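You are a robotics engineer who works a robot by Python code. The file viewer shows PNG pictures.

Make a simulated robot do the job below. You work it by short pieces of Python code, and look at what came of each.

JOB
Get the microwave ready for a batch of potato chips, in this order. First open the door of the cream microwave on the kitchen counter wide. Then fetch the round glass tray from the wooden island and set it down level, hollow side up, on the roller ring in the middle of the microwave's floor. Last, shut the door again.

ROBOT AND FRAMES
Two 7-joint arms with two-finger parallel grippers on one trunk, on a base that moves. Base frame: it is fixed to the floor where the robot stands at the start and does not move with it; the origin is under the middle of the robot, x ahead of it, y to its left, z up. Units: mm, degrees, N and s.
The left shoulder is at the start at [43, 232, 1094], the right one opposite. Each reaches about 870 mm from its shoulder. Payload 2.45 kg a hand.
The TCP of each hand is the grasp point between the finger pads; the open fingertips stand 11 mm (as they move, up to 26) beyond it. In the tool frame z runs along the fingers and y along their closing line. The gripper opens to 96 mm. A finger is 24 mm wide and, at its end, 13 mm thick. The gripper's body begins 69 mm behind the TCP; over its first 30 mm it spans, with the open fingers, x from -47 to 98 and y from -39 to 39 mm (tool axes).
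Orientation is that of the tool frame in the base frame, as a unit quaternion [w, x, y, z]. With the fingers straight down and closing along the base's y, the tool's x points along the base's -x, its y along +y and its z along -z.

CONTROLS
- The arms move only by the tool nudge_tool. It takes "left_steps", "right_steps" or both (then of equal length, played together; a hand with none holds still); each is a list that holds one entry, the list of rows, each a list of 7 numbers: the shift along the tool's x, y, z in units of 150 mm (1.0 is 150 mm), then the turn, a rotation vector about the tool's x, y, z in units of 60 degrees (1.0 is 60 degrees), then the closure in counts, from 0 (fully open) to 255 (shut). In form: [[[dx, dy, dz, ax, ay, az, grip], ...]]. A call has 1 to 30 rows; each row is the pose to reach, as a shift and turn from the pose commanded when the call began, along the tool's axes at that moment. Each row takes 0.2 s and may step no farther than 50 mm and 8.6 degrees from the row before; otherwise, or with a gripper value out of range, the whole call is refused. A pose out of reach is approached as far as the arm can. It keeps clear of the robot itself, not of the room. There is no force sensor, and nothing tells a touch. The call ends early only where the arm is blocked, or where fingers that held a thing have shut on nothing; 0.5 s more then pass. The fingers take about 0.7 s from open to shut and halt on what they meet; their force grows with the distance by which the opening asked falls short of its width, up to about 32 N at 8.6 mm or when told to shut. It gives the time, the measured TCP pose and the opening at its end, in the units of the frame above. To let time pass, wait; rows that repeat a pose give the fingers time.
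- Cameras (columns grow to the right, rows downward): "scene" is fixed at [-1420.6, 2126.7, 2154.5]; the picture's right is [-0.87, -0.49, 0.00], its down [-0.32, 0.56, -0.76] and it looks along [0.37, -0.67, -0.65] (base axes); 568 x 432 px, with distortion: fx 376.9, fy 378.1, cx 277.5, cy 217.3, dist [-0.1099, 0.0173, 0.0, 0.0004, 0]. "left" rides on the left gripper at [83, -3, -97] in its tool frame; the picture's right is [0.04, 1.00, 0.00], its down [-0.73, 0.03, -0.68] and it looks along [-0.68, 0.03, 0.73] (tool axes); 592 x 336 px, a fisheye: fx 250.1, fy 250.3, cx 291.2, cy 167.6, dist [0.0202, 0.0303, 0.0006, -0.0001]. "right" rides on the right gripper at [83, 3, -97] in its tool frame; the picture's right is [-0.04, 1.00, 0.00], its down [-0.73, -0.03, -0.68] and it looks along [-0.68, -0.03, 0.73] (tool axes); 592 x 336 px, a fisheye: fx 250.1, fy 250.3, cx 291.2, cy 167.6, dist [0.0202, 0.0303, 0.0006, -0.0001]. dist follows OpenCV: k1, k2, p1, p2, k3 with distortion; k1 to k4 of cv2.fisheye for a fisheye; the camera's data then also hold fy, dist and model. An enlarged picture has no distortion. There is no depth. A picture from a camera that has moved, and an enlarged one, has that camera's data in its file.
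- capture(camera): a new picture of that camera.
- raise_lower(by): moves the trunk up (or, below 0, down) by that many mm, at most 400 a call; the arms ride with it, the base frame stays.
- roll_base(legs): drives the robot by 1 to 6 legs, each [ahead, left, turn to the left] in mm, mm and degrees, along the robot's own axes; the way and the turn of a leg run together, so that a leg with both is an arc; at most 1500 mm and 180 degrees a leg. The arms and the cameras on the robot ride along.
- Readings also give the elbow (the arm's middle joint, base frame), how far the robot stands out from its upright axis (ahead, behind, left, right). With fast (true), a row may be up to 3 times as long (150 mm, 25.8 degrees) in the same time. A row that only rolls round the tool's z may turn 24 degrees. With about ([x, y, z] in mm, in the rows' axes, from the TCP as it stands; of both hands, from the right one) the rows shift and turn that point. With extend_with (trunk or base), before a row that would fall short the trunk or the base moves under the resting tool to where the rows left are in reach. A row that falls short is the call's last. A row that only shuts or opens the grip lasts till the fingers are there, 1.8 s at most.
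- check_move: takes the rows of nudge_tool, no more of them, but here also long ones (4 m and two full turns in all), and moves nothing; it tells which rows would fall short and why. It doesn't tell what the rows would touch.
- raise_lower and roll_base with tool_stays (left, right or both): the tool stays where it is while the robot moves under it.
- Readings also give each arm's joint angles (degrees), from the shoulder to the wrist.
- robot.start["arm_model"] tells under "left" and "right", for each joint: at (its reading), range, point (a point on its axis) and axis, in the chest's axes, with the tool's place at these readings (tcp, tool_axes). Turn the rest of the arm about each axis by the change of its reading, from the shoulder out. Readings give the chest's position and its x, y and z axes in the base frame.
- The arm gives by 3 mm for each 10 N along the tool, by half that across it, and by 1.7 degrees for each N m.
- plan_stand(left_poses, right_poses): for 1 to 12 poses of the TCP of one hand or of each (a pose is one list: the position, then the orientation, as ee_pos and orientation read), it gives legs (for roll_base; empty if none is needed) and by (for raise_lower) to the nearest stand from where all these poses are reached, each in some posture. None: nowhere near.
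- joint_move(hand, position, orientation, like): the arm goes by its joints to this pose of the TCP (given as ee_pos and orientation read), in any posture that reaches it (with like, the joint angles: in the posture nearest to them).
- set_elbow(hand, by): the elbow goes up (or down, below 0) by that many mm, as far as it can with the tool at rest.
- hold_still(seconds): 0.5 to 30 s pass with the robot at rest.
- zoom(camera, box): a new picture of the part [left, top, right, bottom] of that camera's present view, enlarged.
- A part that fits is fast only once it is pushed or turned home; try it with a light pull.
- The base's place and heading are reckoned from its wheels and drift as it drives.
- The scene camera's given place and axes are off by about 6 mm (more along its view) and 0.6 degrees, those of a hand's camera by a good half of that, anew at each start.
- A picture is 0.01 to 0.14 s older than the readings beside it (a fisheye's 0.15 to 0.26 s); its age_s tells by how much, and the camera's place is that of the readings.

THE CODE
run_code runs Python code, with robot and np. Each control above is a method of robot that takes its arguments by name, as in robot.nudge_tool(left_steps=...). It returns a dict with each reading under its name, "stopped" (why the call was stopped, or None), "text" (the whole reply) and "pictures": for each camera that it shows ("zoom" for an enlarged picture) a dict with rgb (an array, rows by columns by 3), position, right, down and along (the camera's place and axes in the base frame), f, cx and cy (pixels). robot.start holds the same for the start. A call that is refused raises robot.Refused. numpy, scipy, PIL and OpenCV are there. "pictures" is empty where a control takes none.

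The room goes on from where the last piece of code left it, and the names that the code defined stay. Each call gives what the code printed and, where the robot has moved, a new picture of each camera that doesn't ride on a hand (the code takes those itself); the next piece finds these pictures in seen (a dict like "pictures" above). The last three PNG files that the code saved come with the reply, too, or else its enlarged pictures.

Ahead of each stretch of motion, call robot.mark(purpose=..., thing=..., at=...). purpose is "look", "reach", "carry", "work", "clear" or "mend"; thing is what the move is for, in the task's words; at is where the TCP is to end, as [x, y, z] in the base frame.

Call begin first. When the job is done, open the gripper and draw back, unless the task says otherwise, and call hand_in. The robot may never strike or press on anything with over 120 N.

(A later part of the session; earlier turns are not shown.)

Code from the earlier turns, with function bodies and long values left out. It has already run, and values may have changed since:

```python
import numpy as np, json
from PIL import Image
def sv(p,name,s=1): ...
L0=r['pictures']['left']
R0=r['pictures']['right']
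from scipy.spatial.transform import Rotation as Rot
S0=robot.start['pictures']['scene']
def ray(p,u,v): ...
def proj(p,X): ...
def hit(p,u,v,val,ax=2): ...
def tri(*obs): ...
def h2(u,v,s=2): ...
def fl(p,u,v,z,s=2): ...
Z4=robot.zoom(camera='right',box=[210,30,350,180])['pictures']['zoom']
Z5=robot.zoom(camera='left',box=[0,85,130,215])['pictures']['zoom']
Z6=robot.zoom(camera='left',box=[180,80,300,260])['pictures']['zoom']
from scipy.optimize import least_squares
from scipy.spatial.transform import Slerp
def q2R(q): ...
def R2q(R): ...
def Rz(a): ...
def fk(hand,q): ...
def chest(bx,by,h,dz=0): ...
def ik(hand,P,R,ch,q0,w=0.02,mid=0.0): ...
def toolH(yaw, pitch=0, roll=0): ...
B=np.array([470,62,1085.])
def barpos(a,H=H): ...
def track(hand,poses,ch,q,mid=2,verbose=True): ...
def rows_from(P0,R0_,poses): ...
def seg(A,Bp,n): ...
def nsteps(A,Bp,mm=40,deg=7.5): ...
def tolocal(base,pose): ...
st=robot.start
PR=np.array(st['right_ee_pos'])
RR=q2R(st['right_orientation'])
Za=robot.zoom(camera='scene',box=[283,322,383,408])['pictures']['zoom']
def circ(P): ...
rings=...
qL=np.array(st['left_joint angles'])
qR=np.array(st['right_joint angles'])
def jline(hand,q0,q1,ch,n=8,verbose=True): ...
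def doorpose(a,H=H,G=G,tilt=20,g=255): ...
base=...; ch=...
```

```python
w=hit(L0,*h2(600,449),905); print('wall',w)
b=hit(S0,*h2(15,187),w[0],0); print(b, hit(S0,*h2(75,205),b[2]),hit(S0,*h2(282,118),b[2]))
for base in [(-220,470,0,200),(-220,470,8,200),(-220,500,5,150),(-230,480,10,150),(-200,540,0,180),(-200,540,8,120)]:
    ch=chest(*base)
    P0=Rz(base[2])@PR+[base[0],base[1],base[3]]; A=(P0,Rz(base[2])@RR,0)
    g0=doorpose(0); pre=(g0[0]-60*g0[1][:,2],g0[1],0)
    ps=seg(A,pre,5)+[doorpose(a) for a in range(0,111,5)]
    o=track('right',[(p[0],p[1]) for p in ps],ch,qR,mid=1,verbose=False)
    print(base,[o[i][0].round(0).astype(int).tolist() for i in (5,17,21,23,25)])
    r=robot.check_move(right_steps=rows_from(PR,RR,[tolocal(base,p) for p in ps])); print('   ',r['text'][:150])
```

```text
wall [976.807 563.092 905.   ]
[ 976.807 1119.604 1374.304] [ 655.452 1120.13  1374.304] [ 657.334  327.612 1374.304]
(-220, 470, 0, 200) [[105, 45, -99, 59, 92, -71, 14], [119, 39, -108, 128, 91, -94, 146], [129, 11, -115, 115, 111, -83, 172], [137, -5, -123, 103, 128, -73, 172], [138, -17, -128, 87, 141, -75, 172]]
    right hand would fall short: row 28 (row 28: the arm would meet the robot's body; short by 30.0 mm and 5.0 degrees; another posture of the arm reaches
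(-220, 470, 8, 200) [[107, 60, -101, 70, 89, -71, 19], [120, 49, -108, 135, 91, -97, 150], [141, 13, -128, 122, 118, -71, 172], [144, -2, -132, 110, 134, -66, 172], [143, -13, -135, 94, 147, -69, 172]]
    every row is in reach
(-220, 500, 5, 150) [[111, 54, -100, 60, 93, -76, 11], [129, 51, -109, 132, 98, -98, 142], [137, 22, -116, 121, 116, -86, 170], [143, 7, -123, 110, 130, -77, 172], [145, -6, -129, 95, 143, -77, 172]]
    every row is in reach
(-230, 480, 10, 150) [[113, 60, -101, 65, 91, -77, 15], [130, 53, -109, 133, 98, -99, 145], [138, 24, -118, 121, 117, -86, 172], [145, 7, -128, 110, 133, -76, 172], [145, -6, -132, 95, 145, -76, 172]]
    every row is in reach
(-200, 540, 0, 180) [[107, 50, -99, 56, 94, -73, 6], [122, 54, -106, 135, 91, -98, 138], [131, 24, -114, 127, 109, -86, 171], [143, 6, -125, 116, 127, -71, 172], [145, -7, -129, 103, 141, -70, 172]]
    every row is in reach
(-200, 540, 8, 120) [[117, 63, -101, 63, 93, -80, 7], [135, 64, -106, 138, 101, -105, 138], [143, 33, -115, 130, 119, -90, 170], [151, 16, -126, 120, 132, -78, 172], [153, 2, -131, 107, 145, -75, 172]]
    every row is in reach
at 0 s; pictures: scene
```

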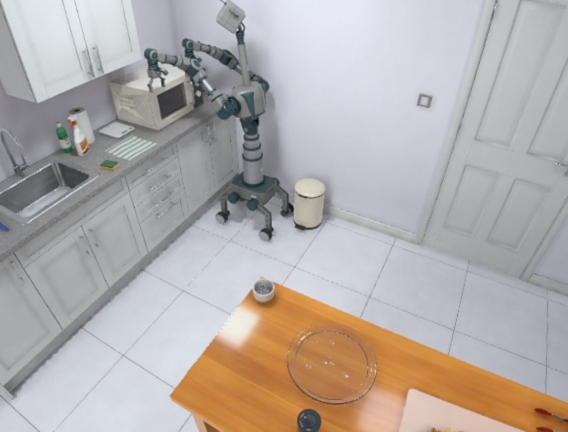

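```python
last=dict(st)
def upd(r,show=True):
    global last
    if 'right_ee_pos' in r or 'left_ee_pos' in r: last={**last,**r}
    if show: print({k:v for k,v in r.items() if k not in('pictures','text','chest axes') and not k.startswith('left')})
    return r
def cur(hand='right'): return np.array(last[hand+'_ee_pos']),q2R(last[hand+'_orientation'])
g0=doorpose(0); pre=(g0[0]-75*g0[1][:,2]+[-10,0,0],g0[1],110)
robot.mark(purpose='reach',thing='microwave door handle',at=[float(x) for x in g0[0]])
upd(robot.raise_lower(by=170))
upd(robot.roll_base(legs=[[-20,240,0],[-190,285,0]]))
print(last['chest axes'],last['left_ee_pos'])
```

```text
{'stopped': None, 'time': 2.7, 'right_ee_pos': [446.7, 76.5, 1403.3], 'right_orientation': [0.001, 0.0, 1.0, -0.001], 'right_grip_width': 96.1, 'right_joint angles': [126.0, -5.7, -80.8, 49.9, 115.6, -115.1, 64.3], 'right_elbow': [295.4, -167.8, 1467.1], 'trunk travel left (down, up)': [-432.0, 134.0], 'robot x, y, heading': [1.1, 0.8, 0.1], 'stands out': [497.0, 310.0, 579.0, 291.0], 'chest position': [6.9, 3.0, 1265.0]}
{'stopped': None, 'time': 7.0, 'right_ee_pos': [233.8, 614.8, 1404.9], 'right_orientation': [0.001, 0.003, 1.0, -0.002], 'right_grip_width': 96.1, 'right_joint angles': [126.1, -6.0, -80.9, 49.5, 115.6, -115.2, 64.2], 'right_elbow': [77.5, 369.4, 1465.4], 'trunk travel left (down, up)': [-432.0, 134.0], 'robot x, y, heading': [-213.6, 541.2, -0.3], 'stands out': [497.0, 304.0, 582.0, 290.0], 'chest position': [-207.7, 543.3, 1264.3]}
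[[0.9999, -0.0071, -0.0138], [0.0071, 1.0, -0.0032], [0.0138, 0.0031, 0.9999]] [146.5, 1047.8, 1458.1]
at 7 s; pictures: scene
```

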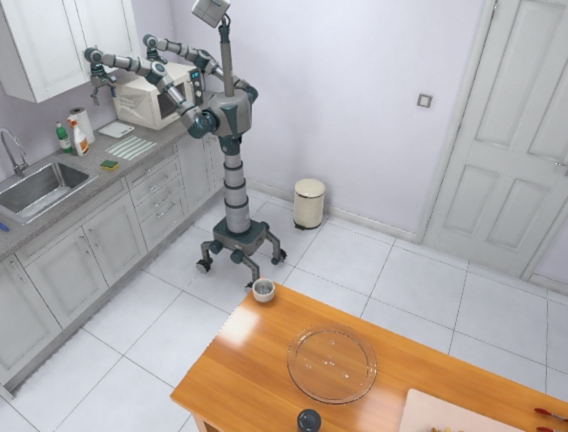

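```python
from PIL import ImageDraw
def over(p,pts,name,s=2,lines=()):
    im=Image.fromarray(p['rgb']).resize((int(p['rgb'].shape[1]*s),int(p['rgb'].shape[0]*s)),Image.LANCZOS); d=ImageDraw.Draw(im)
    if len(pts):
        for u,v in (proj(p,pts)+.5)*s-.5: d.ellipse([u-3,v-3,u+3,v+3],outline=(255,0,0))
    for L in lines:
        for u,v in (proj(p,L)+.5)*s-.5: d.ellipse([u-1,v-1,u+1,v+1],fill=(0,255,0))
    im.save(name)
MW=[[508.6,433.3,925],[510,434,1214],[508.4,31,929],[509,32,1215],[509.4,381.6,980],[510,99.4,982],[511,98.8,1166],[509,62,1156],[508,62,990],[398.4,567.5,906.4]]
R1=robot.capture(camera='right')['pictures']['right']; over(R1,MW,'R1.png')
def chnow(): return np.array(last['chest position']),np.array(last['chest axes']).T
P,R=cur()
ps=seg((P,R,0),pre,6)+[doorpose(a) for a in range(0,111,5)]
print(robot.check_move(right_steps=rows_from(P,R,ps))['text'])
o=track('right',[(p[0],p[1]) for p in ps],chnow(),np.array(last['right_joint angles']),mid=1)
```

```text
every row is in reach
   [ 268.  523. 1372.] [ 126.   10.  -91.   65.  118. -107.   59.] 0.0 elb [  85.  280. 1465.] wr [ 255.  523. 1578.]
   [ 302.  431. 1339.] [ 126.   22.  -98.   75.  115. -100.   52.] 0.0 elb [  75.  203. 1452.] wr [ 277.  431. 1545.]
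   [ 336.  338. 1307.] [ 124.   33. -102.   78.  109.  -95.   43.] 0.0 elb [  61.  145. 1429.] wr [ 299.  339. 1510.]
   [ 369.  246. 1274.] [ 121.   41. -104.   75.  103.  -91.   32.] 0.0 elb [  48.  103. 1400.] wr [ 322.  247. 1475.]
   [ 403.  154. 1241.] [ 116.   46. -104.   66.   99.  -85.   19.] 0.0 elb [  42.   81. 1370.] wr [ 344.  154. 1439.]
   [ 437.   62. 1208.] [ 109.   45. -101.   48.   98.  -80.    2.] 0.0 elb [  55.   83. 1342.] wr [ 367.   62. 1403.]
   [ 473.   62. 1138.] [ 99.  38. -98.  34.  98. -74.  -5.] 0.0 elb [  90.  118. 1305.] wr [ 402.   62. 1332.]
   [ 441.   68. 1138.] [101.  48. -98.  54.  92. -74.  11.] 0.0 elb [  54.   73. 1307.] wr [ 371.   74. 1332.]
   [ 410.   77. 1138.] [102.  54. -98.  68.  88. -76.  24.] 0.0 elb [  26.   47. 1306.] wr [ 341.   89. 1332.]
   [ 380.   88. 1138.] [103.  59. -97.  79.  84. -78.  35.] 0.0 elb [   4.   29. 1305.] wr [ 312.  106. 1332.]
   [ 351.  102. 1138.] [103.  62. -97.  88.  81. -81.  46.] 0.0 elb [ -13.   18. 1303.] wr [ 285.  126. 1332.]
   [ 323.  118. 1138.] [104.  65. -97.  96.  80. -84.  57.] 0.0 elb [ -26.   10. 1302.] wr [ 259.  148. 1332.]
   [ 297.  137. 1138.] [105.  66. -97. 104.  79. -87.  67.] 0.0 elb [ -34.    6. 1303.] wr [ 236.  172. 1332.]
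   [ 272.  158. 1138.] [106.  66. -97. 110.  78. -90.  77.] 0.0 elb [ -36.    5. 1305.] wr [ 215.  199. 1332.]
   [ 250.  181. 1138.] [107.  66. -99. 116.  79. -93.  88.] 0.0 elb [ -34.    7. 1310.] wr [ 196.  226. 1332.]
   [ 229.  206. 1138.] [ 109.   64. -100.  120.   81.  -95.   99.] 0.0 elb [ -25.   13. 1318.] wr [ 179.  256. 1332.]
   [ 211.  233. 1138.] [ 112.   61. -103.  123.   83.  -96.  110.] 0.0 elb [ -12.   23. 1330.] wr [ 166.  287. 1332.]
   [ 195.  261. 1138.] [ 114.   56. -105.  126.   87.  -97.  122.] 0.0 elb [   4.   38. 1345.] wr [ 155.  318. 1332.]
   [ 182.  290. 1138.] [ 117.   51. -107.  127.   90.  -96.  132.] 0.0 elb [  23.   60. 1363.] wr [ 147.  351. 1332.]
   [ 171.  320. 1138.] [ 119.   45. -109.  127.   95.  -95.  142.] 0.0 elb [  42.   86. 1382.] wr [ 141.  384. 1332.]
   [ 163.  352. 1138.] [ 121.   38. -111.  125.   99.  -93.  151.] 0.0 elb [  59.  118. 1401.] wr [ 139.  418. 1332.]
   [ 158.  384. 1138.] [ 123.   31. -113.  123.  104.  -91.  159.] 0.0 elb [  72.  153. 1419.] wr [ 140.  452. 1332.]
   [ 156.  416. 1138.] [ 125.   24. -114.  119.  108.  -88.  165.] 0.0 elb [  81.  191. 1436.] wr [ 143.  485. 1332.]
   [ 156.  448. 1138.] [ 127.   17. -116.  115.  114.  -85.  169.] 0.0 elb [  85.  231. 1452.] wr [ 150.  518. 1332.]
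   [ 159.  480. 1138.] [ 129.   10. -119.  109.  119.  -82.  171.] 0.0 elb [  84.  271. 1464.] wr [ 159.  551. 1332.]
   [ 165.  512. 1138.] [ 131.    3. -122.  102.  126.  -80.  172.] 0.0 elb [  79.  313. 1475.] wr [ 171.  582. 1332.]
   [ 174.  543. 1138.] [ 132.   -4. -125.   95.  133.  -78.  172.] 0.0 elb [  73.  353. 1478.] wr [ 186.  612. 1332.]
   [ 185.  573. 1138.] [ 132.  -10. -128.   87.  139.  -79.  172.] 0.0 elb [  70.  388. 1472.] wr [ 203.  641. 1332.]
   [ 199.  602. 1138.] [ 131.  -16. -130.   77.  145.  -82.  172.] 0.0 elb [  68.  421. 1459.] wr [ 223.  668. 1332.]
at 7 s; pictures: scene, R1.png
```

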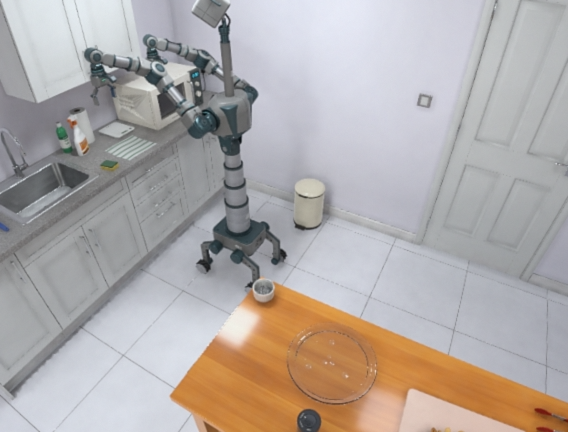

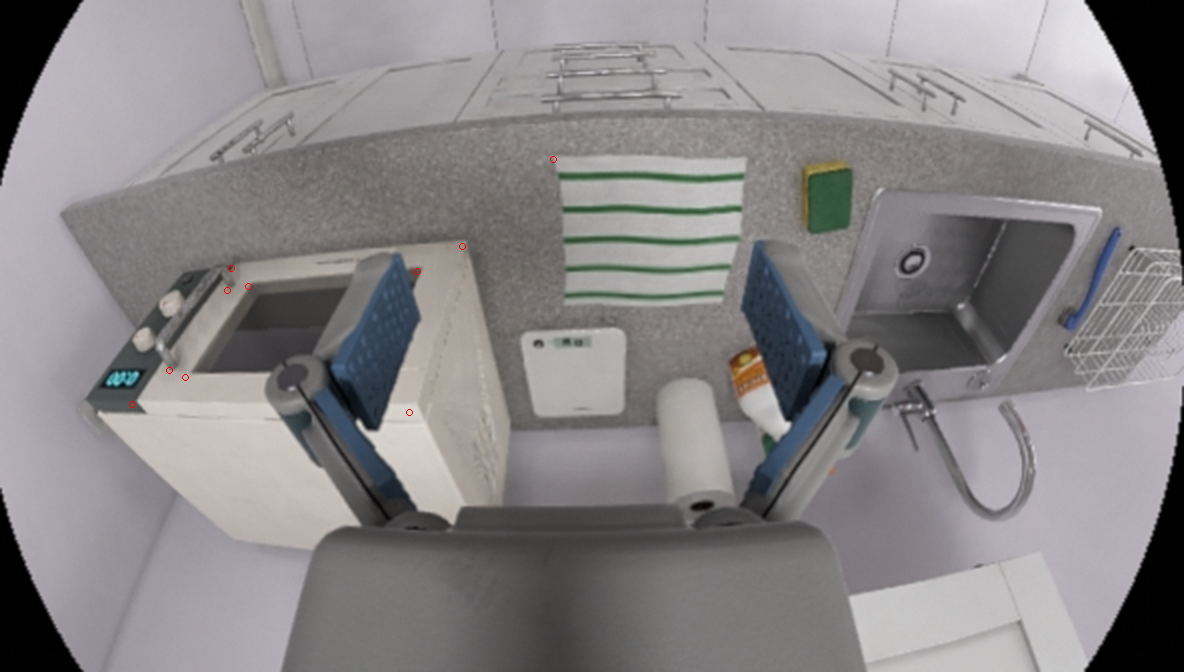

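```python
ZA=robot.zoom(camera='right',box=[60,110,250,220])['pictures']['zoom']; 
def ease(n):
    t=np.linspace(0,1,n+1)[1:]; return 0.5*t+0.5*(3*t*t-2*t**3)
def seg_e(A,Bp,n=None,mm=38,deg=6.5):
    n=n or nsteps(A,Bp,mm,deg); sl=Slerp([0,1],Rot.from_matrix([A[1],Bp[1]]))
    return [(np.array(A[0])+(np.array(Bp[0])-np.array(A[0]))*t,sl(min(t,1)).as_matrix(),A[2]+(Bp[2]-A[2])*t) for t in ease(n)]
CMD={}
def sync(hand='right',g=None):
    P,R=cur(hand); CMD[hand]=(P,R,g if g is not None else CMD[hand][2])
def go(ps,hand='right',**kw):
    P,R,_=CMD[hand]
    r=robot.nudge_tool(**{hand+'_steps':rows_from(P,R,ps)},**kw); upd(r)
    CMD[hand]=(np.array(ps[-1][0],float),ps[-1][1],ps[-1][2])
    Pm,Rm=cur(hand); print('err',(Pm-CMD[hand][0]).round(1),np.degrees(Rot.from_matrix(Rm@CMD[hand][1].T).as_rotvec()).round(2), 'pics',list(r['pictures']))
    return r
sync(g=0)
pre=(np.array([432,68,1208.]),g0[1],120)
r=go(seg_e(CMD['right'],pre))
R2=robot.capture(camera='right')['pictures']['right']; over(R2,MW,'R2.png')
ZB=robot.zoom(camera='right',box=[200,20,380,200])['pictures']['zoom']; over(ZB,MW,'ZB.png',1.5)
over(ZA,MW,'ZA.png',2)
```

```text
{'stopped': None, 'time': 11.5, 'right_ee_pos': [428.9, 63.2, 1208.3], 'right_orientation': [0.171, -0.001, 0.985, 0.003], 'right_grip_width': 51.3, 'right_joint angles': [109.3, 48.5, -99.3, 54.0, 95.7, -81.3, 4.7], 'right_elbow': [42.9, 66.2, 1344.0], "right joints allow a turn about the tool's z of": [170.0, -170.0], 'trunk travel left (down, up)': [-432.0, 134.0], 'robot x, y, heading': [-213.5, 541.3, -0.3], 'stands out': [667.0, 302.0, 577.0, 544.0], 'chest position': [-206.3, 537.5, 1265.5]}
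err [-3.1 -4.8  0.3] [0.32 0.3  0.17] pics []
at 12 s; pictures: scene, R2.png, ZB.png, ZA.png
```

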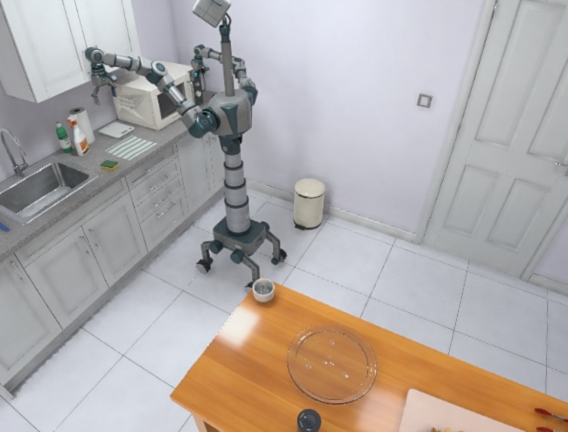

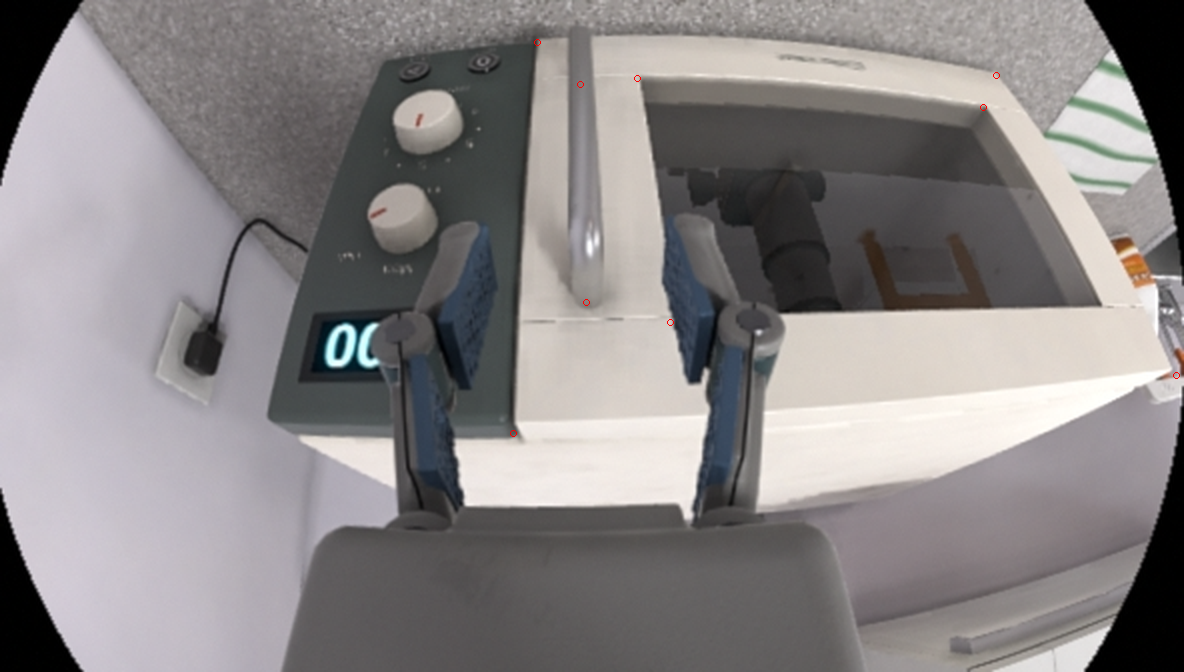

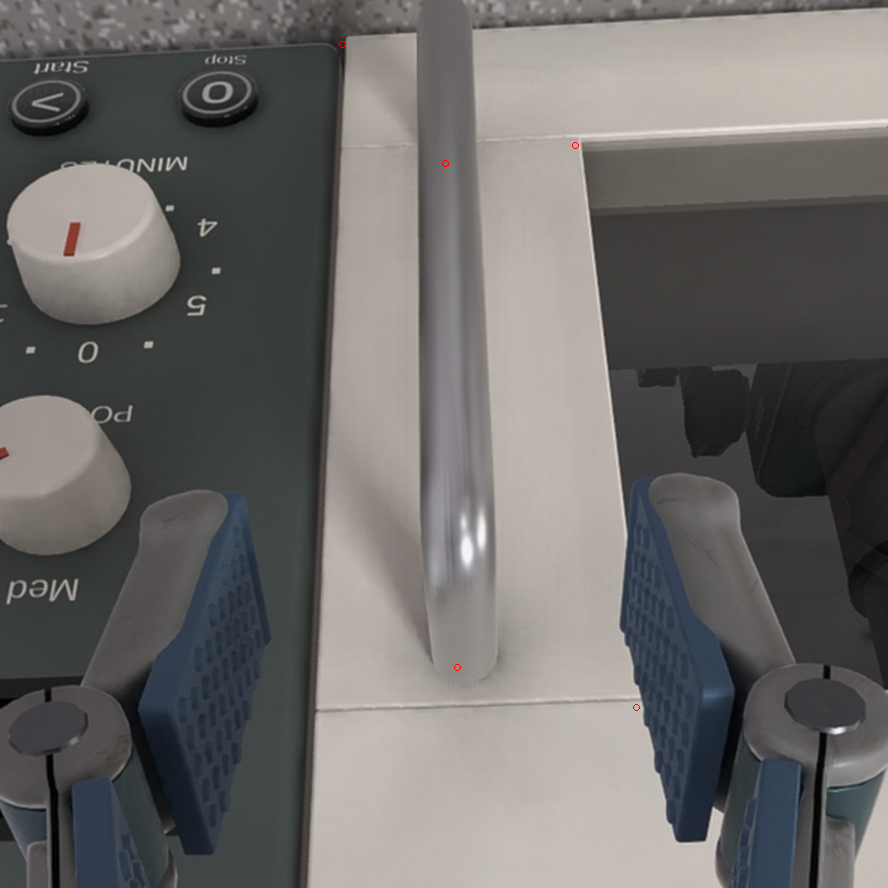

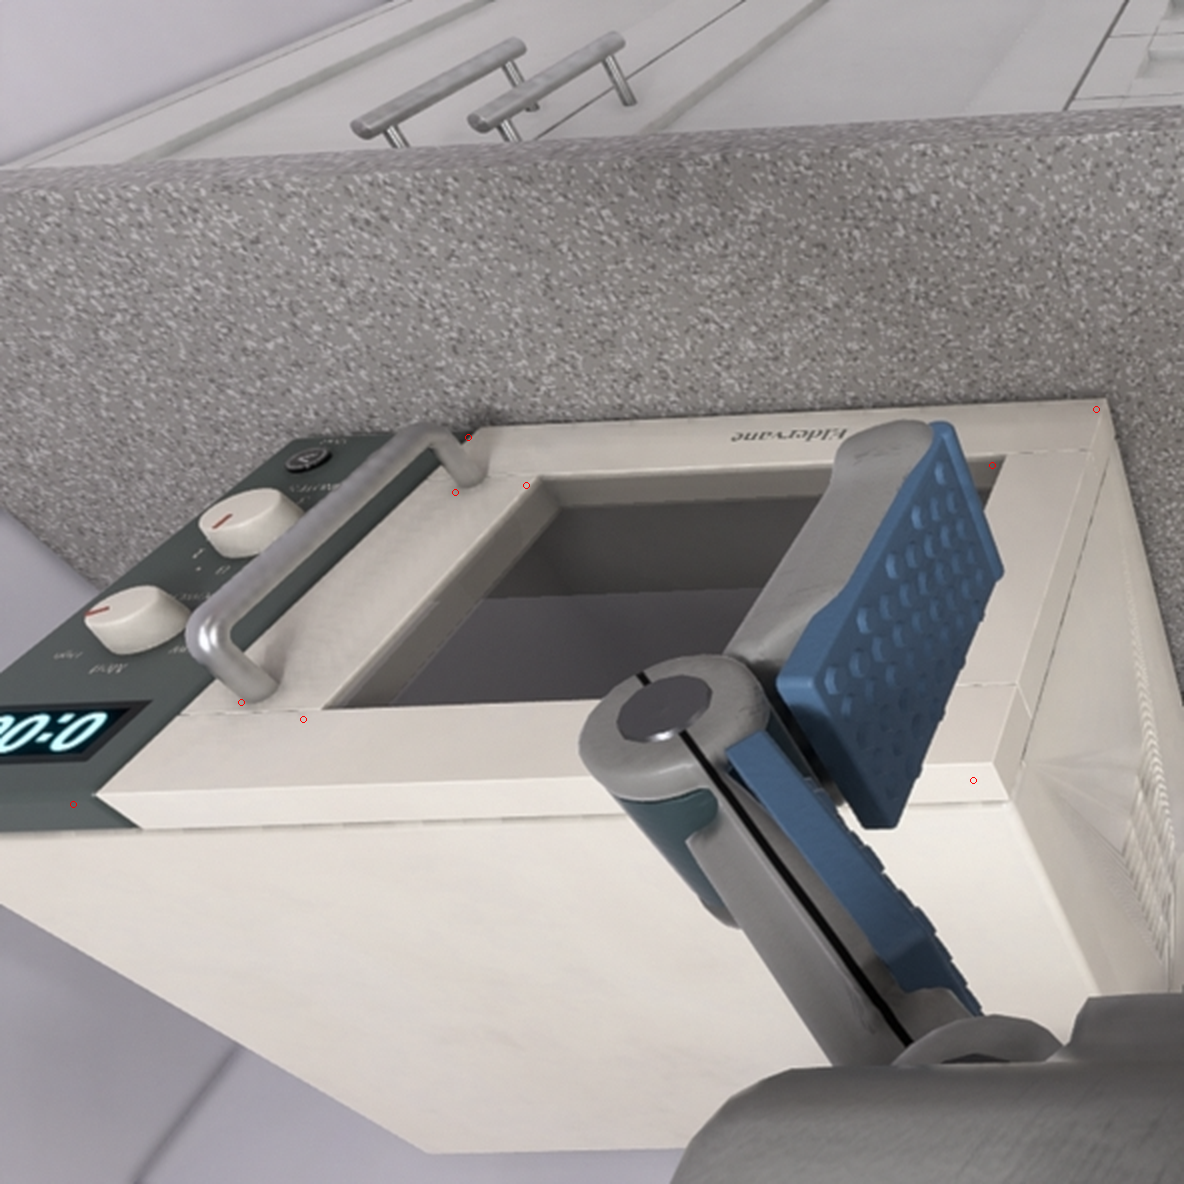

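```python
obs={
'dBR':[(Z5,548,882,2,'L',0),(Z4,491,361,2,'R',0),(ZA,480,429,2,'R',1),(ZB,347,36,1.5,'R',1)],
'wBR':[(Z5,583,911,2,'L',0),(Z4,806,450,2,'R',0),(ZA,540,477,2,'R',1),(ZB,581,138,1.5,'R',1)],
'wTR':[(Z5,388,1056,2,'L',0),(Z4,875,1047,2,'R',0),(ZA,321,709,2,'R',1)],
'seamTR':[(Z5,255,1055,2,'L',0),(Z4,342,1066,2,'R',0),(ZA,180,715,2,'R',1),(ZB,316,711,1.5,'R',1)],
'dTR':[(Z5,177,1114,2,'L',0),(R0,470,403,2,'R',0),(ZA,96,795,2,'R',1),(R2,516,422,2,'R',1)],
'dBL':[(Z6,692,152,2,'L',0),(R0,950,148,2,'R',0),(ZA,1106,399,2,'R',1),(R2,994,76,2,'R',1)],
'wBL':[(Z6,506,234,2,'L',0),(R0,940,168,2,'R',0),(ZA,1005,455,2,'R',1),(R2,981,107,2,'R',1)],
'dTL':[(Z6,514,868,2,'L',0),(R0,1166,358,2,'R',0),(ZA,993,764,2,'R',1),(R2,1174,368,2,'R',1)],
'seamTL':[(Z6,559,687,2,'L',0),(ZA,1017,684,2,'R',1)],
'wTL':[(R0,1083,309,2,'R',0),(R2,1103,306,2,'R',1)],
'dTLb':[(Z6,530,947,2,'L',0),(ZA,1009,800,2,'R',1)],
'dTRb':[(Z5,222,1137,2,'L',0),(ZA,141,828,2,'R',1),(R0,481,443,2,'R',0)],
'red':[(Z5,349,921,2,'L',0),(Z4,66,513,2,'R',0),(ZA,222,521,2,'R',1),(ZB,72,239,1.5,'R',1)],
'topfoot':[(Z5,343,1038,2,'L',0),(Z4,587,1000,2,'R',0),(ZA,259,691,2,'R',1),(ZB,465,660,1.5,'R',1)],
'towel':[(L0,642,92,2,'L',0),(R0,1067,60,2,'R',0),(R1,557,157,2,'R',1)],
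}
def corr(p,m,drift=None):
    # m: rotation (deg) and shift (mm) in camera axes; drift: x,y,yaw
    A=np.c_[p['right'],p['down'],p['along']]; U,_,Vt=np.linalg.svd(A); A=U@Vt
    pos=p['position']+A@m[3:6]; A=A@Rot.from_rotvec(np.radians(m[:3])).as_matrix()
    if drift is not None:
        D=Rz(drift[2]); pos=D@pos+[drift[0],drift[1],0]; A=D@A
    return {**p,'position':pos,'right':A[:,0],'down':A[:,1],'along':A[:,2]}
names=list(obs)
X0=np.array([tri(*[(o[0],*h2(o[1],o[2],o[3])) for o in obs[n]])[0] for n in names])
loc={n:[np.linalg.solve(np.c_[o[0]['right'],o[0]['down'],o[0]['along']],ray(o[0],*h2(o[1],o[2],o[3]))) for o in obs[n]] for n in names}
def res(x):
    mR,mL,dr=x[:6],x[6:12],x[12:15]; X=dict(zip(names,x[15:].reshape(-1,3))); out=[]
    for n in names:
        for o,l in zip(obs[n],loc[n]):
            p=corr(o[0],mR if o[4]=='R' else mL,dr if o[5]==0 else None)
            d=np.c_[p['right'],p['down'],p['along']]@l; d/=np.linalg.norm(d); v=X[n]-p['position']; v/=np.linalg.norm(v)
            out+=list((d-v)/(0.004 if 'model' in o[0] else 0.002))
    out+=list(mR[:3]/.35)+list(mR[3:]/3)+list(mL[:3]/.35)+list(mL[3:]/3)+list(dr/[10,10,1])
    for a,b in [('dBR','dBL'),('dTR','dTL'),('wBR','wBL'),('seamTR','seamTL'),('dTL','dTLb'),('dTR','dTRb'),('wTR','wTL')]: out.append((X[a][2]-X[b][2])/.5)
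    for a,b in [('dBR','dTR'),('dBL','dTL'),('wBR','wTR'),('wBL','wTL'),('seamTL','dTL')]: out+=list((X[a][:2]-X[b][:2])/.5)
    return np.array(out)
s=least_squares(res,np.r_[np.zeros(15),X0.ravel()],loss='soft_l1')
print(s.x[:15].round(2),np.sqrt(np.mean(s.fun**2)))
XM=dict(zip(names,s.x[15:].reshape(-1,3)))
for n in names: print(n,XM[n].round(1))
mR=s.x[:6]; mL=s.x[6:12]; drift1=s.x[12:15]
ZAc=corr(ZA,mR); ZBc=corr(ZB,mR)
for uv in [(225,607),(310,530),(395,455)]: print('bar',hit(ZAc,*h2(*uv),XM['topfoot'][1],1))
for uv in [(458,480),(453,300),(446,60)]: print('bar',hit(ZBc,*h2(*uv,1.5),464,0))
P,R=cur(); print('finger mid pred',(proj(ZBc,[P+R@[11,0,22],P+R@[11,25.6,22],P+R@[11,-25.6,22]])+.5)*1.5-.5)
```

```text
[-0.52  0.07  0.18 -0.97 -0.09 -7.61 -0.11  0.02  0.09  0.87 -2.45  1.19 -2.26  2.66 -0.04] 0.5961506313280698
dBR [508.3  31.6 924.4]
wBR [509.3 101.7 979. ]
wTR [ 509.4  101.5 1166.2]
seamTR [ 508.1   31.2 1167.7]
dTR [ 508.3   31.5 1213.7]
dBL [507.1 439.1 924.4]
wBL [507.9 388.1 979.1]
dTL [ 507.2  439.2 1213.7]
seamTL [ 507.   439.3 1167.5]
wTL [ 507.8  388.2 1166.3]
dTLb [ 534.2  438.6 1213.7]
dTRb [ 534.2   30.6 1213.7]
red [ 489.9  -33.3 1038.2]
topfoot [ 508.4   63.1 1155.9]
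towel [395.4 571.5 911.8]
bar [ 467.919   63.106 1136.874]
bar [ 467.513   63.106 1079.956]
bar [ 467.82    63.106 1013.858]
bar [ 464.      63.317 1144.287]
bar [ 464.      63.44  1096.913]
bar [ 464.      63.572 1014.621]
finger mid pred [[456.146 519.56 ]
 [645.829 512.203]
 [268.49  526.838]]
at 12 s; pictures: none, as the robot has not moved
```

```python
G=np.array([471,63.3,1141.]); H=np.array([521,432,0.])
sync(g=120)
g0=doorpose(0,H,G,g=120)
robot.mark(purpose='reach',thing='microwave door handle',at=[float(x) for x in G])
r=go(seg_e(CMD['right'],g0,4)+[doorpose(0,H,G,g=255)])
R3=robot.capture(camera='right')['pictures']['right']; over(corr(R3,mR),list(XM.values()),'R3.png')
ZS0=robot.zoom(camera='scene',box=[135,70,210,135])['pictures']['zoom']; sv(ZS0,'ZS0.png',2)
```

```text
{'stopped': None, 'time': 13.4, 'right_ee_pos': [474.5, 65.5, 1140.3], 'right_orientation': [0.177, 0.004, 0.984, -0.004], 'right_grip_width': 13.9, 'right_joint angles': [100.2, 40.5, -97.5, 40.2, 95.2, -74.4, -0.5], 'right_elbow': [82.7, 102.8, 1309.1], "right joints allow a turn about the tool's z of": [170.0, -170.0], 'trunk travel left (down, up)': [-432.0, 134.0], 'robot x, y, heading': [-213.5, 541.2, -0.3], 'stands out': [712.0, 302.0, 576.0, 520.0], 'chest position': [-206.2, 536.5, 1264.1]}
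err [ 3.5  2.2 -0.7] [-0.37 -0.39 -0.53] pics []
at 13 s; pictures: scene, R3.png, ZS0.png
```

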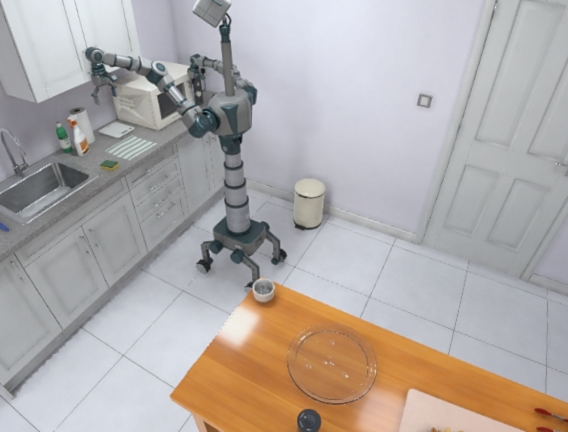

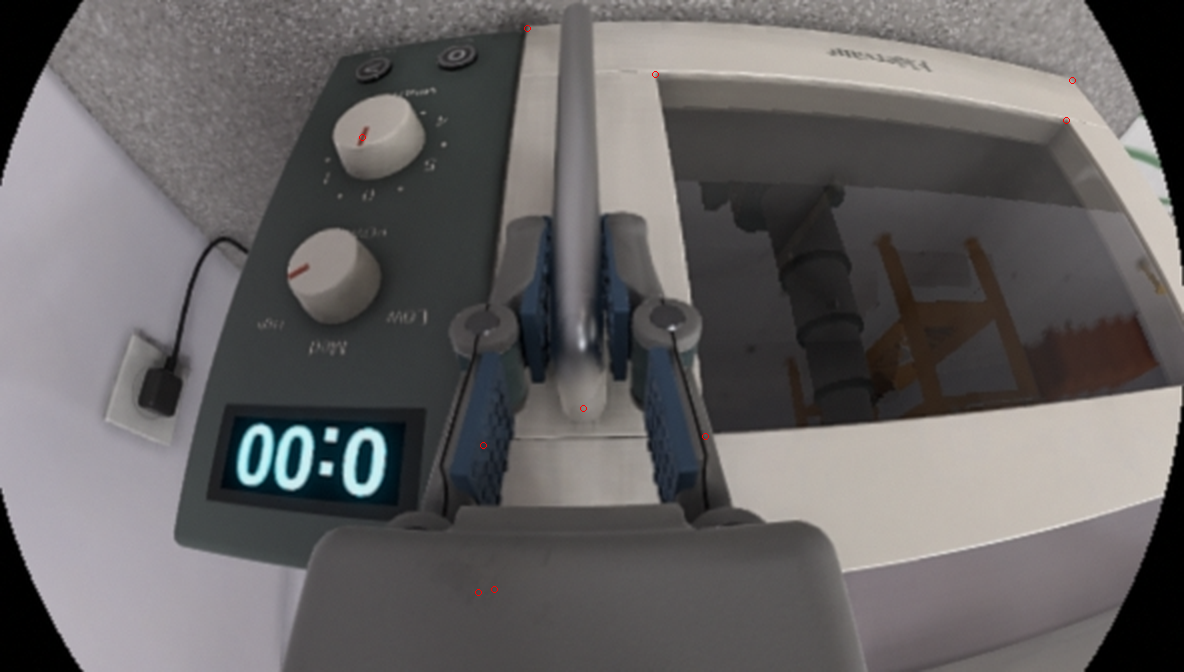

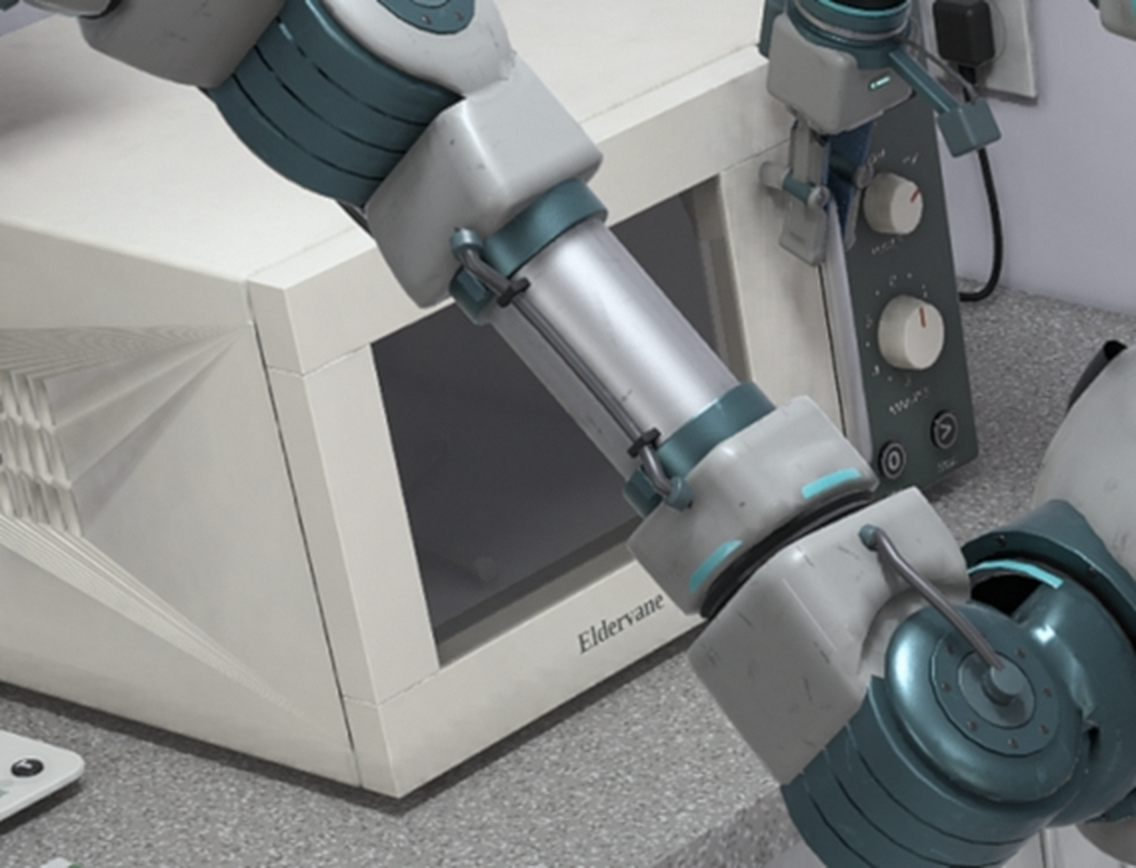

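```python
Pm=np.array([428.9,63.2,1208.3]); Rm=q2R([0.171,-0.001,0.985,0.003])
Pc=pre[0]+pre[1]@Rm.T@(G-Pm); Rc=pre[1]@Rm.T@g0[1]; print(Pc)
CMD['right']=(Pc,Rc,255)
G=np.array([474,64,1140.5])
robot.mark(purpose='work',thing='microwave door',at=[float(x) for x in doorpose(97,H,G)[0]])
r=go([doorpose(a,H,G) for a in (1,2.5,4.5,7,10,13.5,17,21,25,28,30)])
R4=robot.capture(camera='right')['pictures']['right']
def doorpts(a,H): return [H+Rz(-a)@(v-H) for n,v in XM.items() if n not in('red','towel')]+[XM['red'],XM['towel']]
over(corr(R4,mR),doorpts(30,H),'R4.png')
ZS1=robot.zoom(camera='scene',box=[135,70,210,135])['pictures']['zoom']; sv(ZS1,'ZS1.png',2)
L1=robot.capture(camera='left')['pictures']['left']; u,v=proj(L1,[520,435,1080])[0]; print(u,v)
ZL1=robot.zoom(camera='left',box=[int(u-45),int(v-45),int(u+45),int(v+45)])['pictures']['zoom']; over(corr(ZL1,mL),doorpts(30,H),'ZL1.png',2)
```

```text
[ 474.455   67.599 1140.924]
{'stopped': None, 'time': 16.1, 'right_ee_pos': [292.3, 131.7, 1140.0], 'right_orientation': [0.168, 0.258, 0.95, -0.045], 'right_grip_width': 13.9, 'right_joint angles': [112.5, 66.8, -105.3, 105.7, 80.7, -84.8, 68.4], 'right_elbow': [-40.4, 3.7, 1320.1], "right joints allow a turn about the tool's z of": [100.0, -240.0], 'trunk travel left (down, up)': [-432.0, 134.0], 'robot x, y, heading': [-213.6, 541.2, -0.3], 'stands out': [536.0, 302.0, 576.0, 611.0], 'chest position': [-208.4, 536.2, 1264.7]}
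err [-4.  -5.1 -0.5] [ 0.04 -0.07 -0.38] pics []
95.83799869280315 167.40873710017524
at 16 s; pictures: scene, R4.png, ZS1.png, ZL1.png
```

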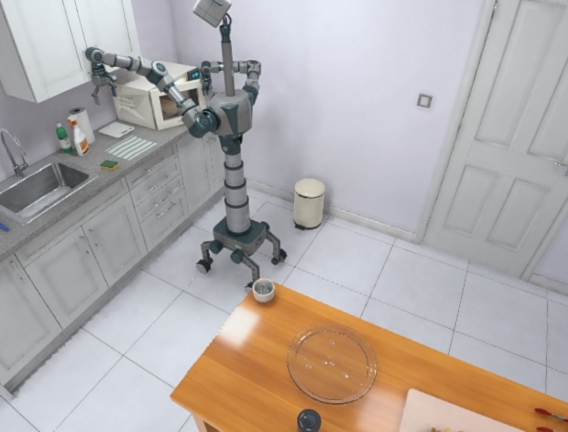

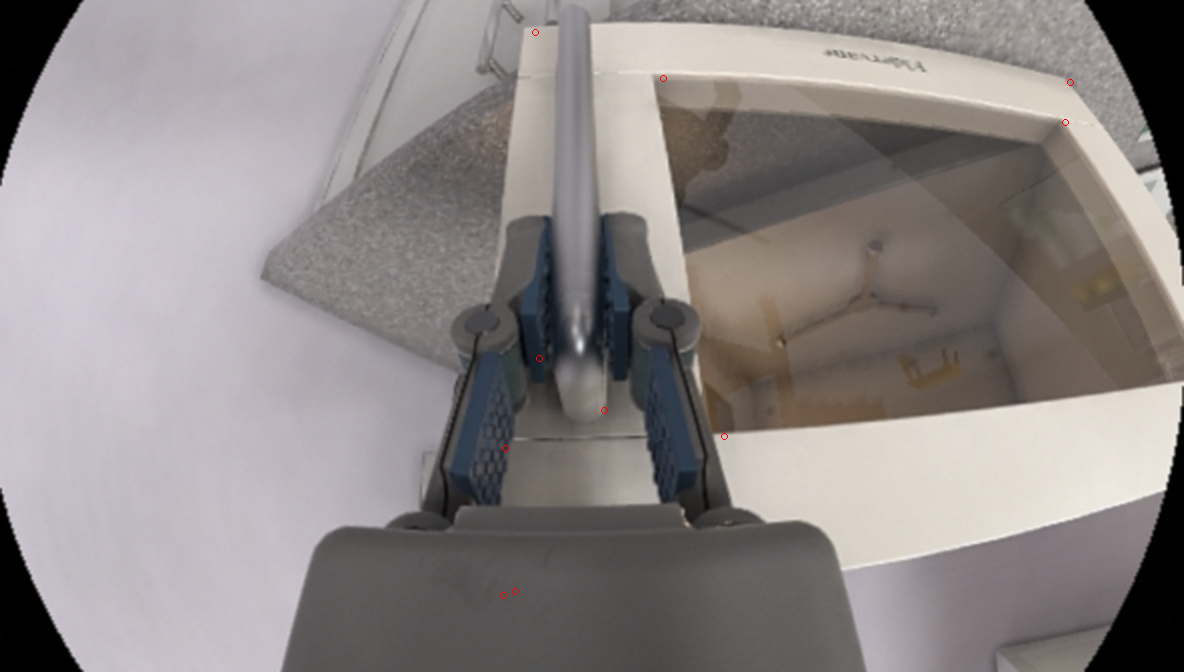

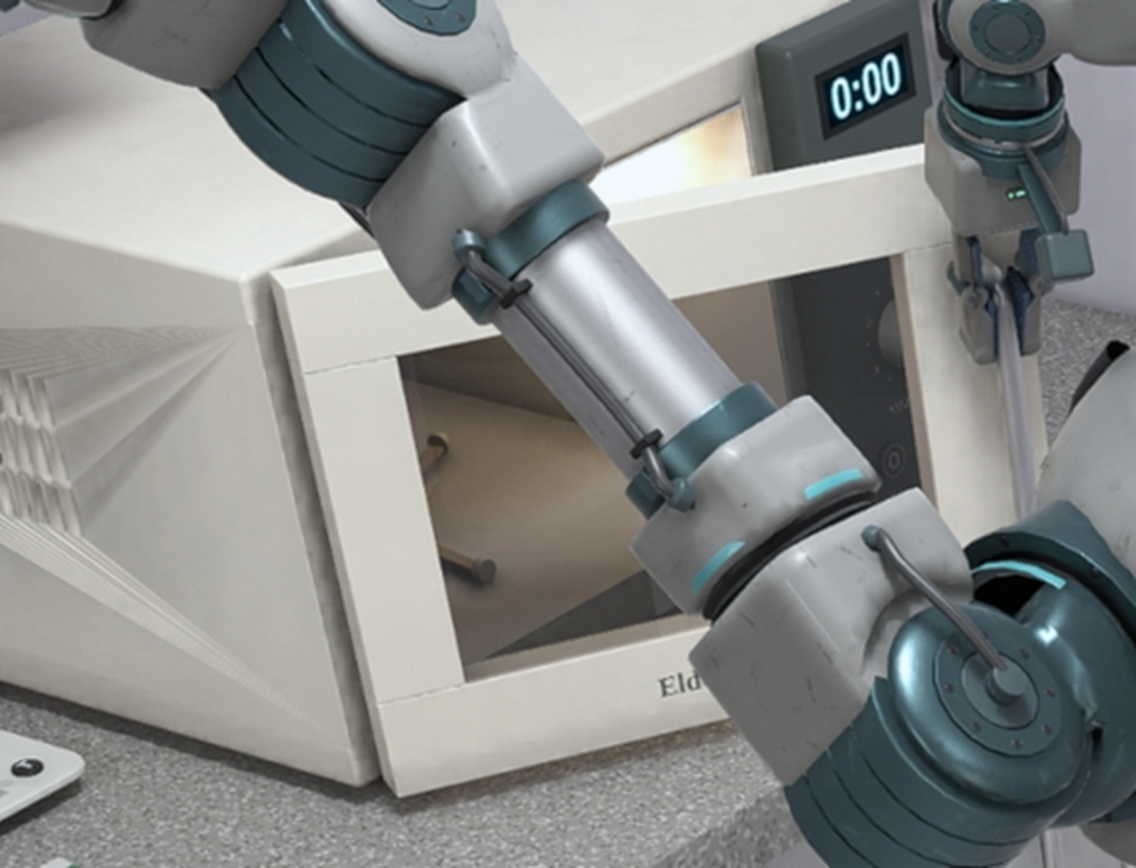

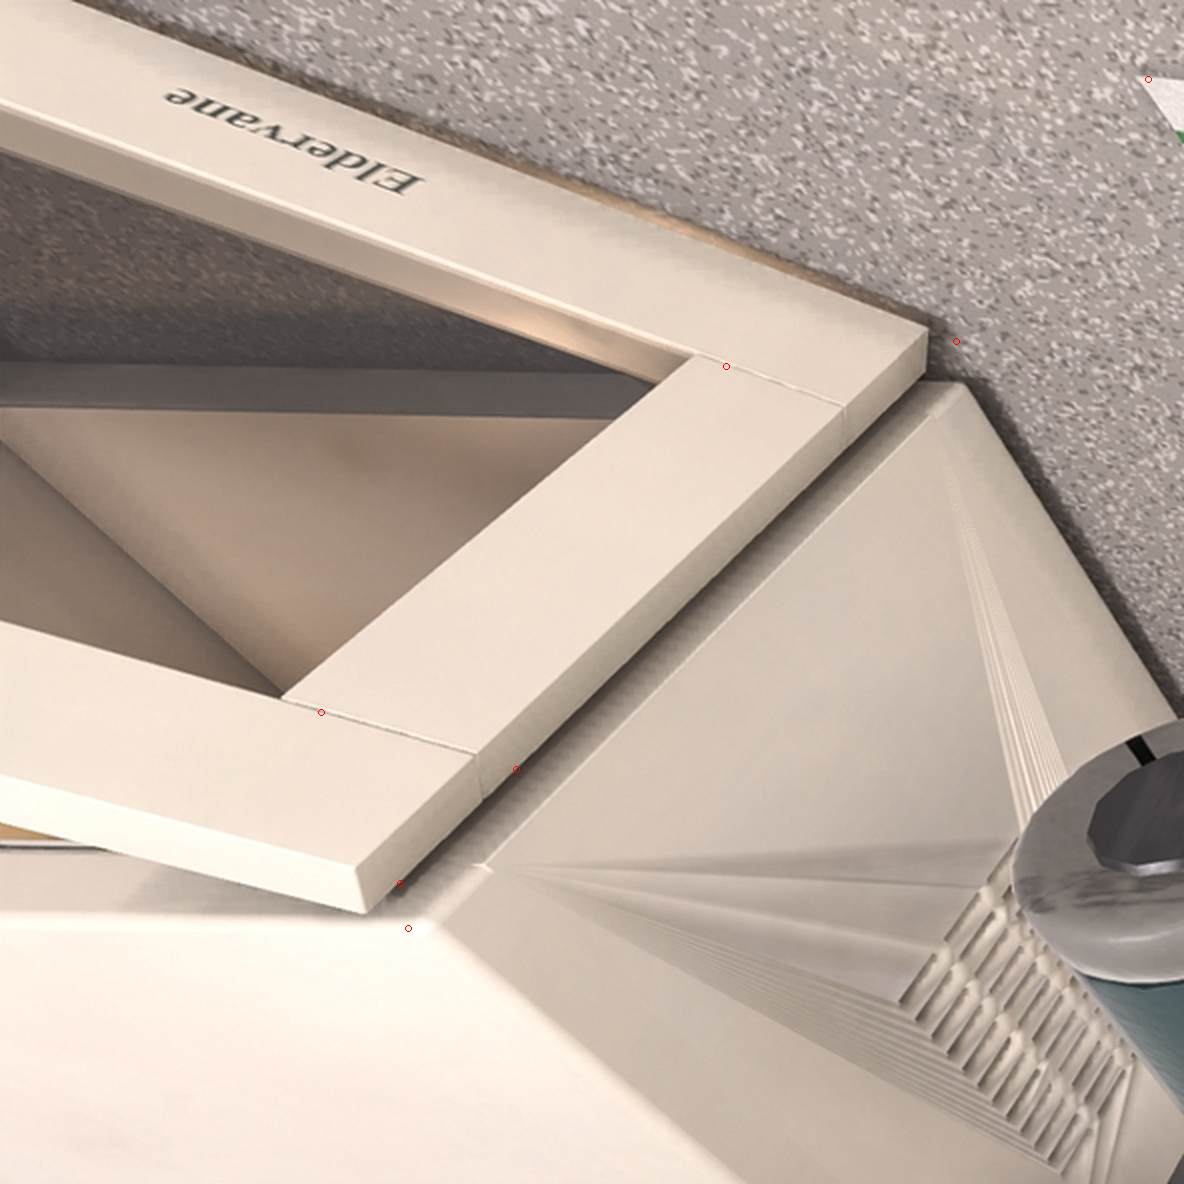

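```python
H=np.array([507.5,439,0.]); G=np.array([474.3,65,1140.5])
print(np.linalg.norm((cur()[0]-H)[:2]),np.linalg.norm((G-H)[:2]))
ps=[doorpose(a,H,G) for a in [32,35,39,43,47,51,55,59,63,67,71,74.5,78,81,84,86.5,88.5,90]]
print(robot.check_move(right_steps=rows_from(*CMD['right'][:2],ps))['text'])
r=go(ps)
R5=robot.capture(camera='right')['pictures']['right']; over(corr(R5,mR),doorpts(90,H),'R5.png')
ZS2=robot.zoom(camera='scene',box=[125,70,225,160])['pictures']['zoom']; sv(ZS2,'ZS2.png',2)
```

```text
375.1590729277382 375.4706912663091
every row is in reach
{'stopped': None, 'time': 20.0, 'right_ee_pos': [136.9, 470.2, 1139.8], 'right_orientation': [0.126, 0.699, 0.694, -0.119], 'right_grip_width': 13.9, 'right_joint angles': [135.3, 10.0, -121.8, 116.0, 123.0, -76.4, 173.3], 'right_elbow': [63.2, 272.5, 1497.9], "right joints allow a turn about the tool's z of": [30.0, -360.0], 'trunk travel left (down, up)': [-432.0, 134.0], 'robot x, y, heading': [-213.5, 541.3, -0.3], 'stands out': [407.0, 303.0, 580.0, 339.0], 'chest position': [-203.4, 540.4, 1265.3]}
err [ 3.4 -2.  -0.7] [ 0.05 -0.63 -0.3 ] pics []
at 20 s; pictures: scene, R5.png, ZS2.png
```

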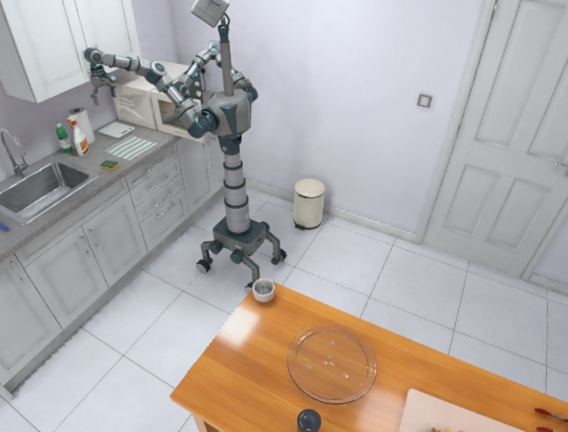

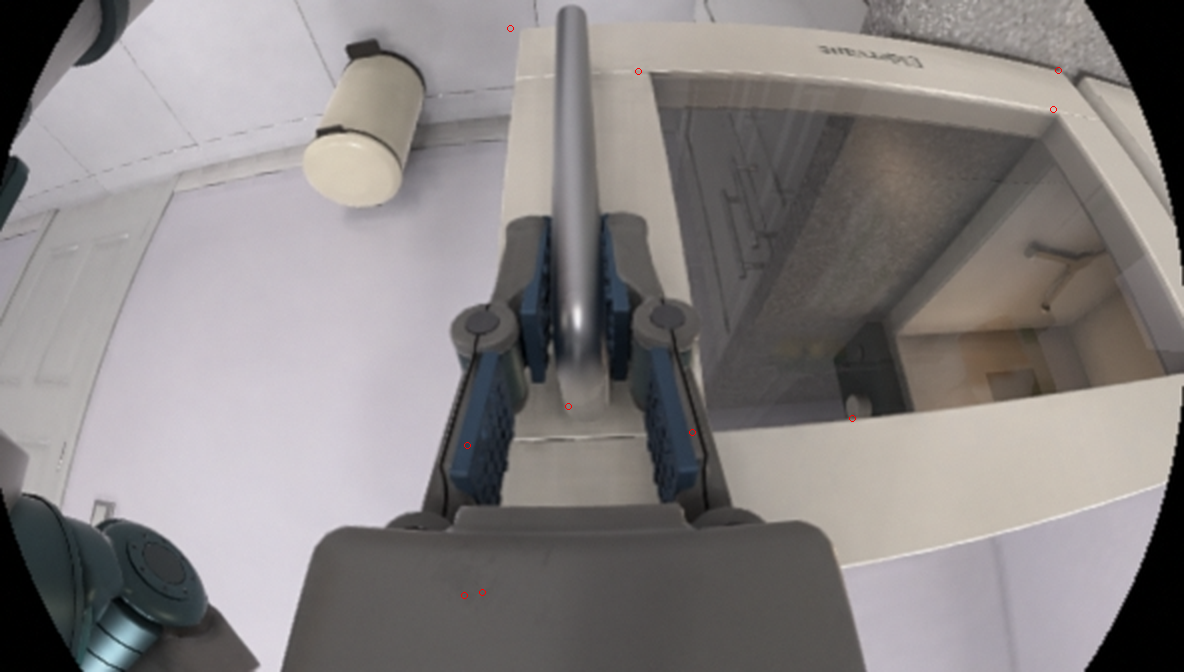

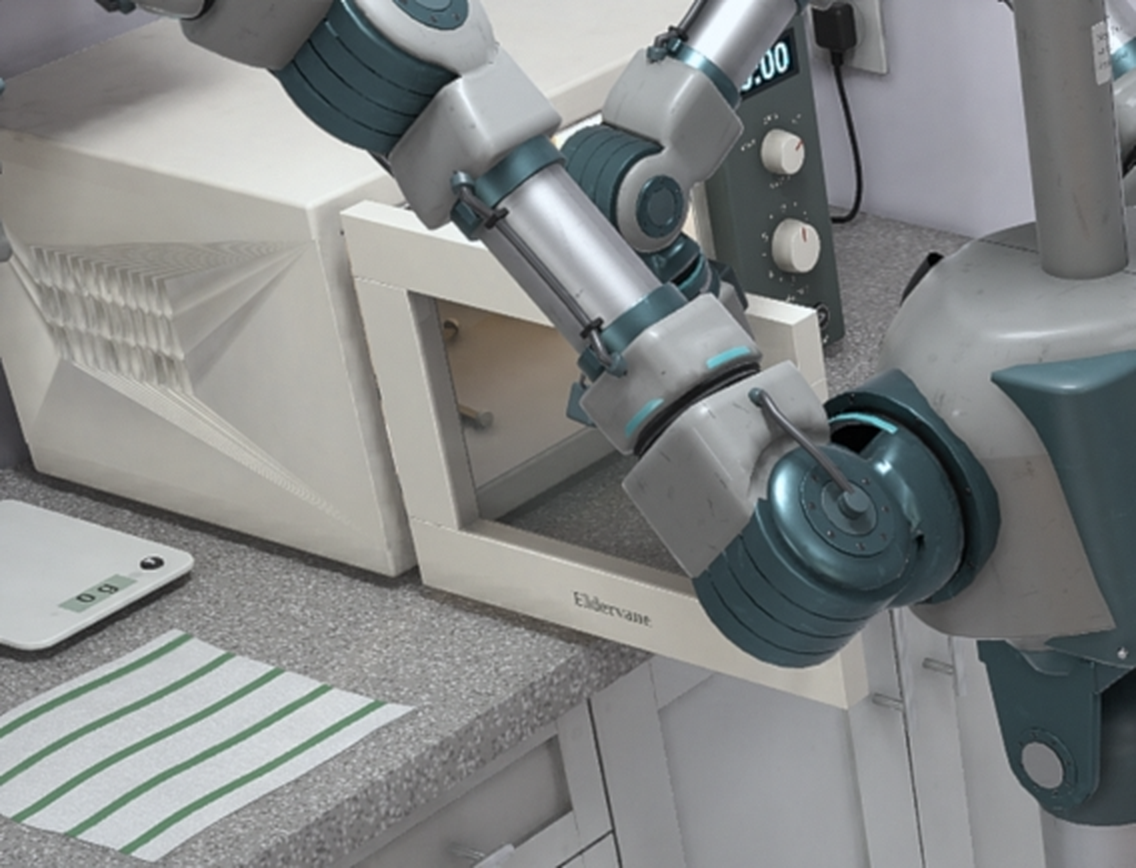

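```python
ZC1=robot.zoom(camera='right',box=[440,90,570,210])['pictures']['zoom']; sv(ZC1,'ZC1.png',2)
H=np.array([509.5,438,0.])
r=go([doorpose(a,H,G) for a in [91.5,93]])
lag=np.linalg.norm(cur()[0]-CMD['right'][0])
if lag<5:
    r=go([doorpose(a,H,G) for a in [95,96.5,98]])
R6=robot.capture(camera='right')['pictures']['right']; over(corr(R6,mR),doorpts(98,H),'R6.png')
ZS3=robot.zoom(camera='scene',box=[125,70,225,160])['pictures']['zoom']; sv(ZS3,'ZS3.png',2)
```

```text
{'stopped': None, 'time': 20.9, 'right_ee_pos': [140.8, 489.8, 1140.5], 'right_orientation': [0.122, 0.719, 0.673, -0.124], 'right_grip_width': 13.9, 'right_joint angles': [136.6, 5.4, -123.6, 111.8, 127.7, -74.8, 173.3], 'right_elbow': [57.5, 301.0, 1504.7], "right joints allow a turn about the tool's z of": [30.0, -360.0], 'trunk travel left (down, up)': [-432.0, 134.0], 'robot x, y, heading': [-213.6, 541.3, -0.3], 'stands out': [405.0, 303.0, 580.0, 312.0], 'chest position': [-204.7, 540.9, 1265.1]}
err [ 1.9 -2.9  0. ] [-0.06 -0.49 -0.7 ] pics []
{'stopped': None, 'time': 22.0, 'right_ee_pos': [145.8, 523.0, 1140.1], 'right_orientation': [0.117, 0.745, 0.644, -0.127], 'right_grip_width': 13.9, 'right_joint angles': [138.2, -1.7, -126.0, 105.1, 134.8, -73.1, 173.3], 'right_elbow': [51.5, 339.7, 1506.3], "right joints allow a turn about the tool's z of": [20.0, -360.0], 'trunk travel left (down, up)': [-432.0, 134.0], 'robot x, y, heading': [-213.5, 541.2, -0.3], 'stands out': [415.0, 303.0, 580.0, 297.0], 'chest position': [-205.1, 539.5, 1264.2]}
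err [ 0.8 -1.8 -0.4] [ 0.03 -0.63 -0.21] pics []
at 22 s; pictures: scene, ZC1.png, R6.png, ZS3.png
```

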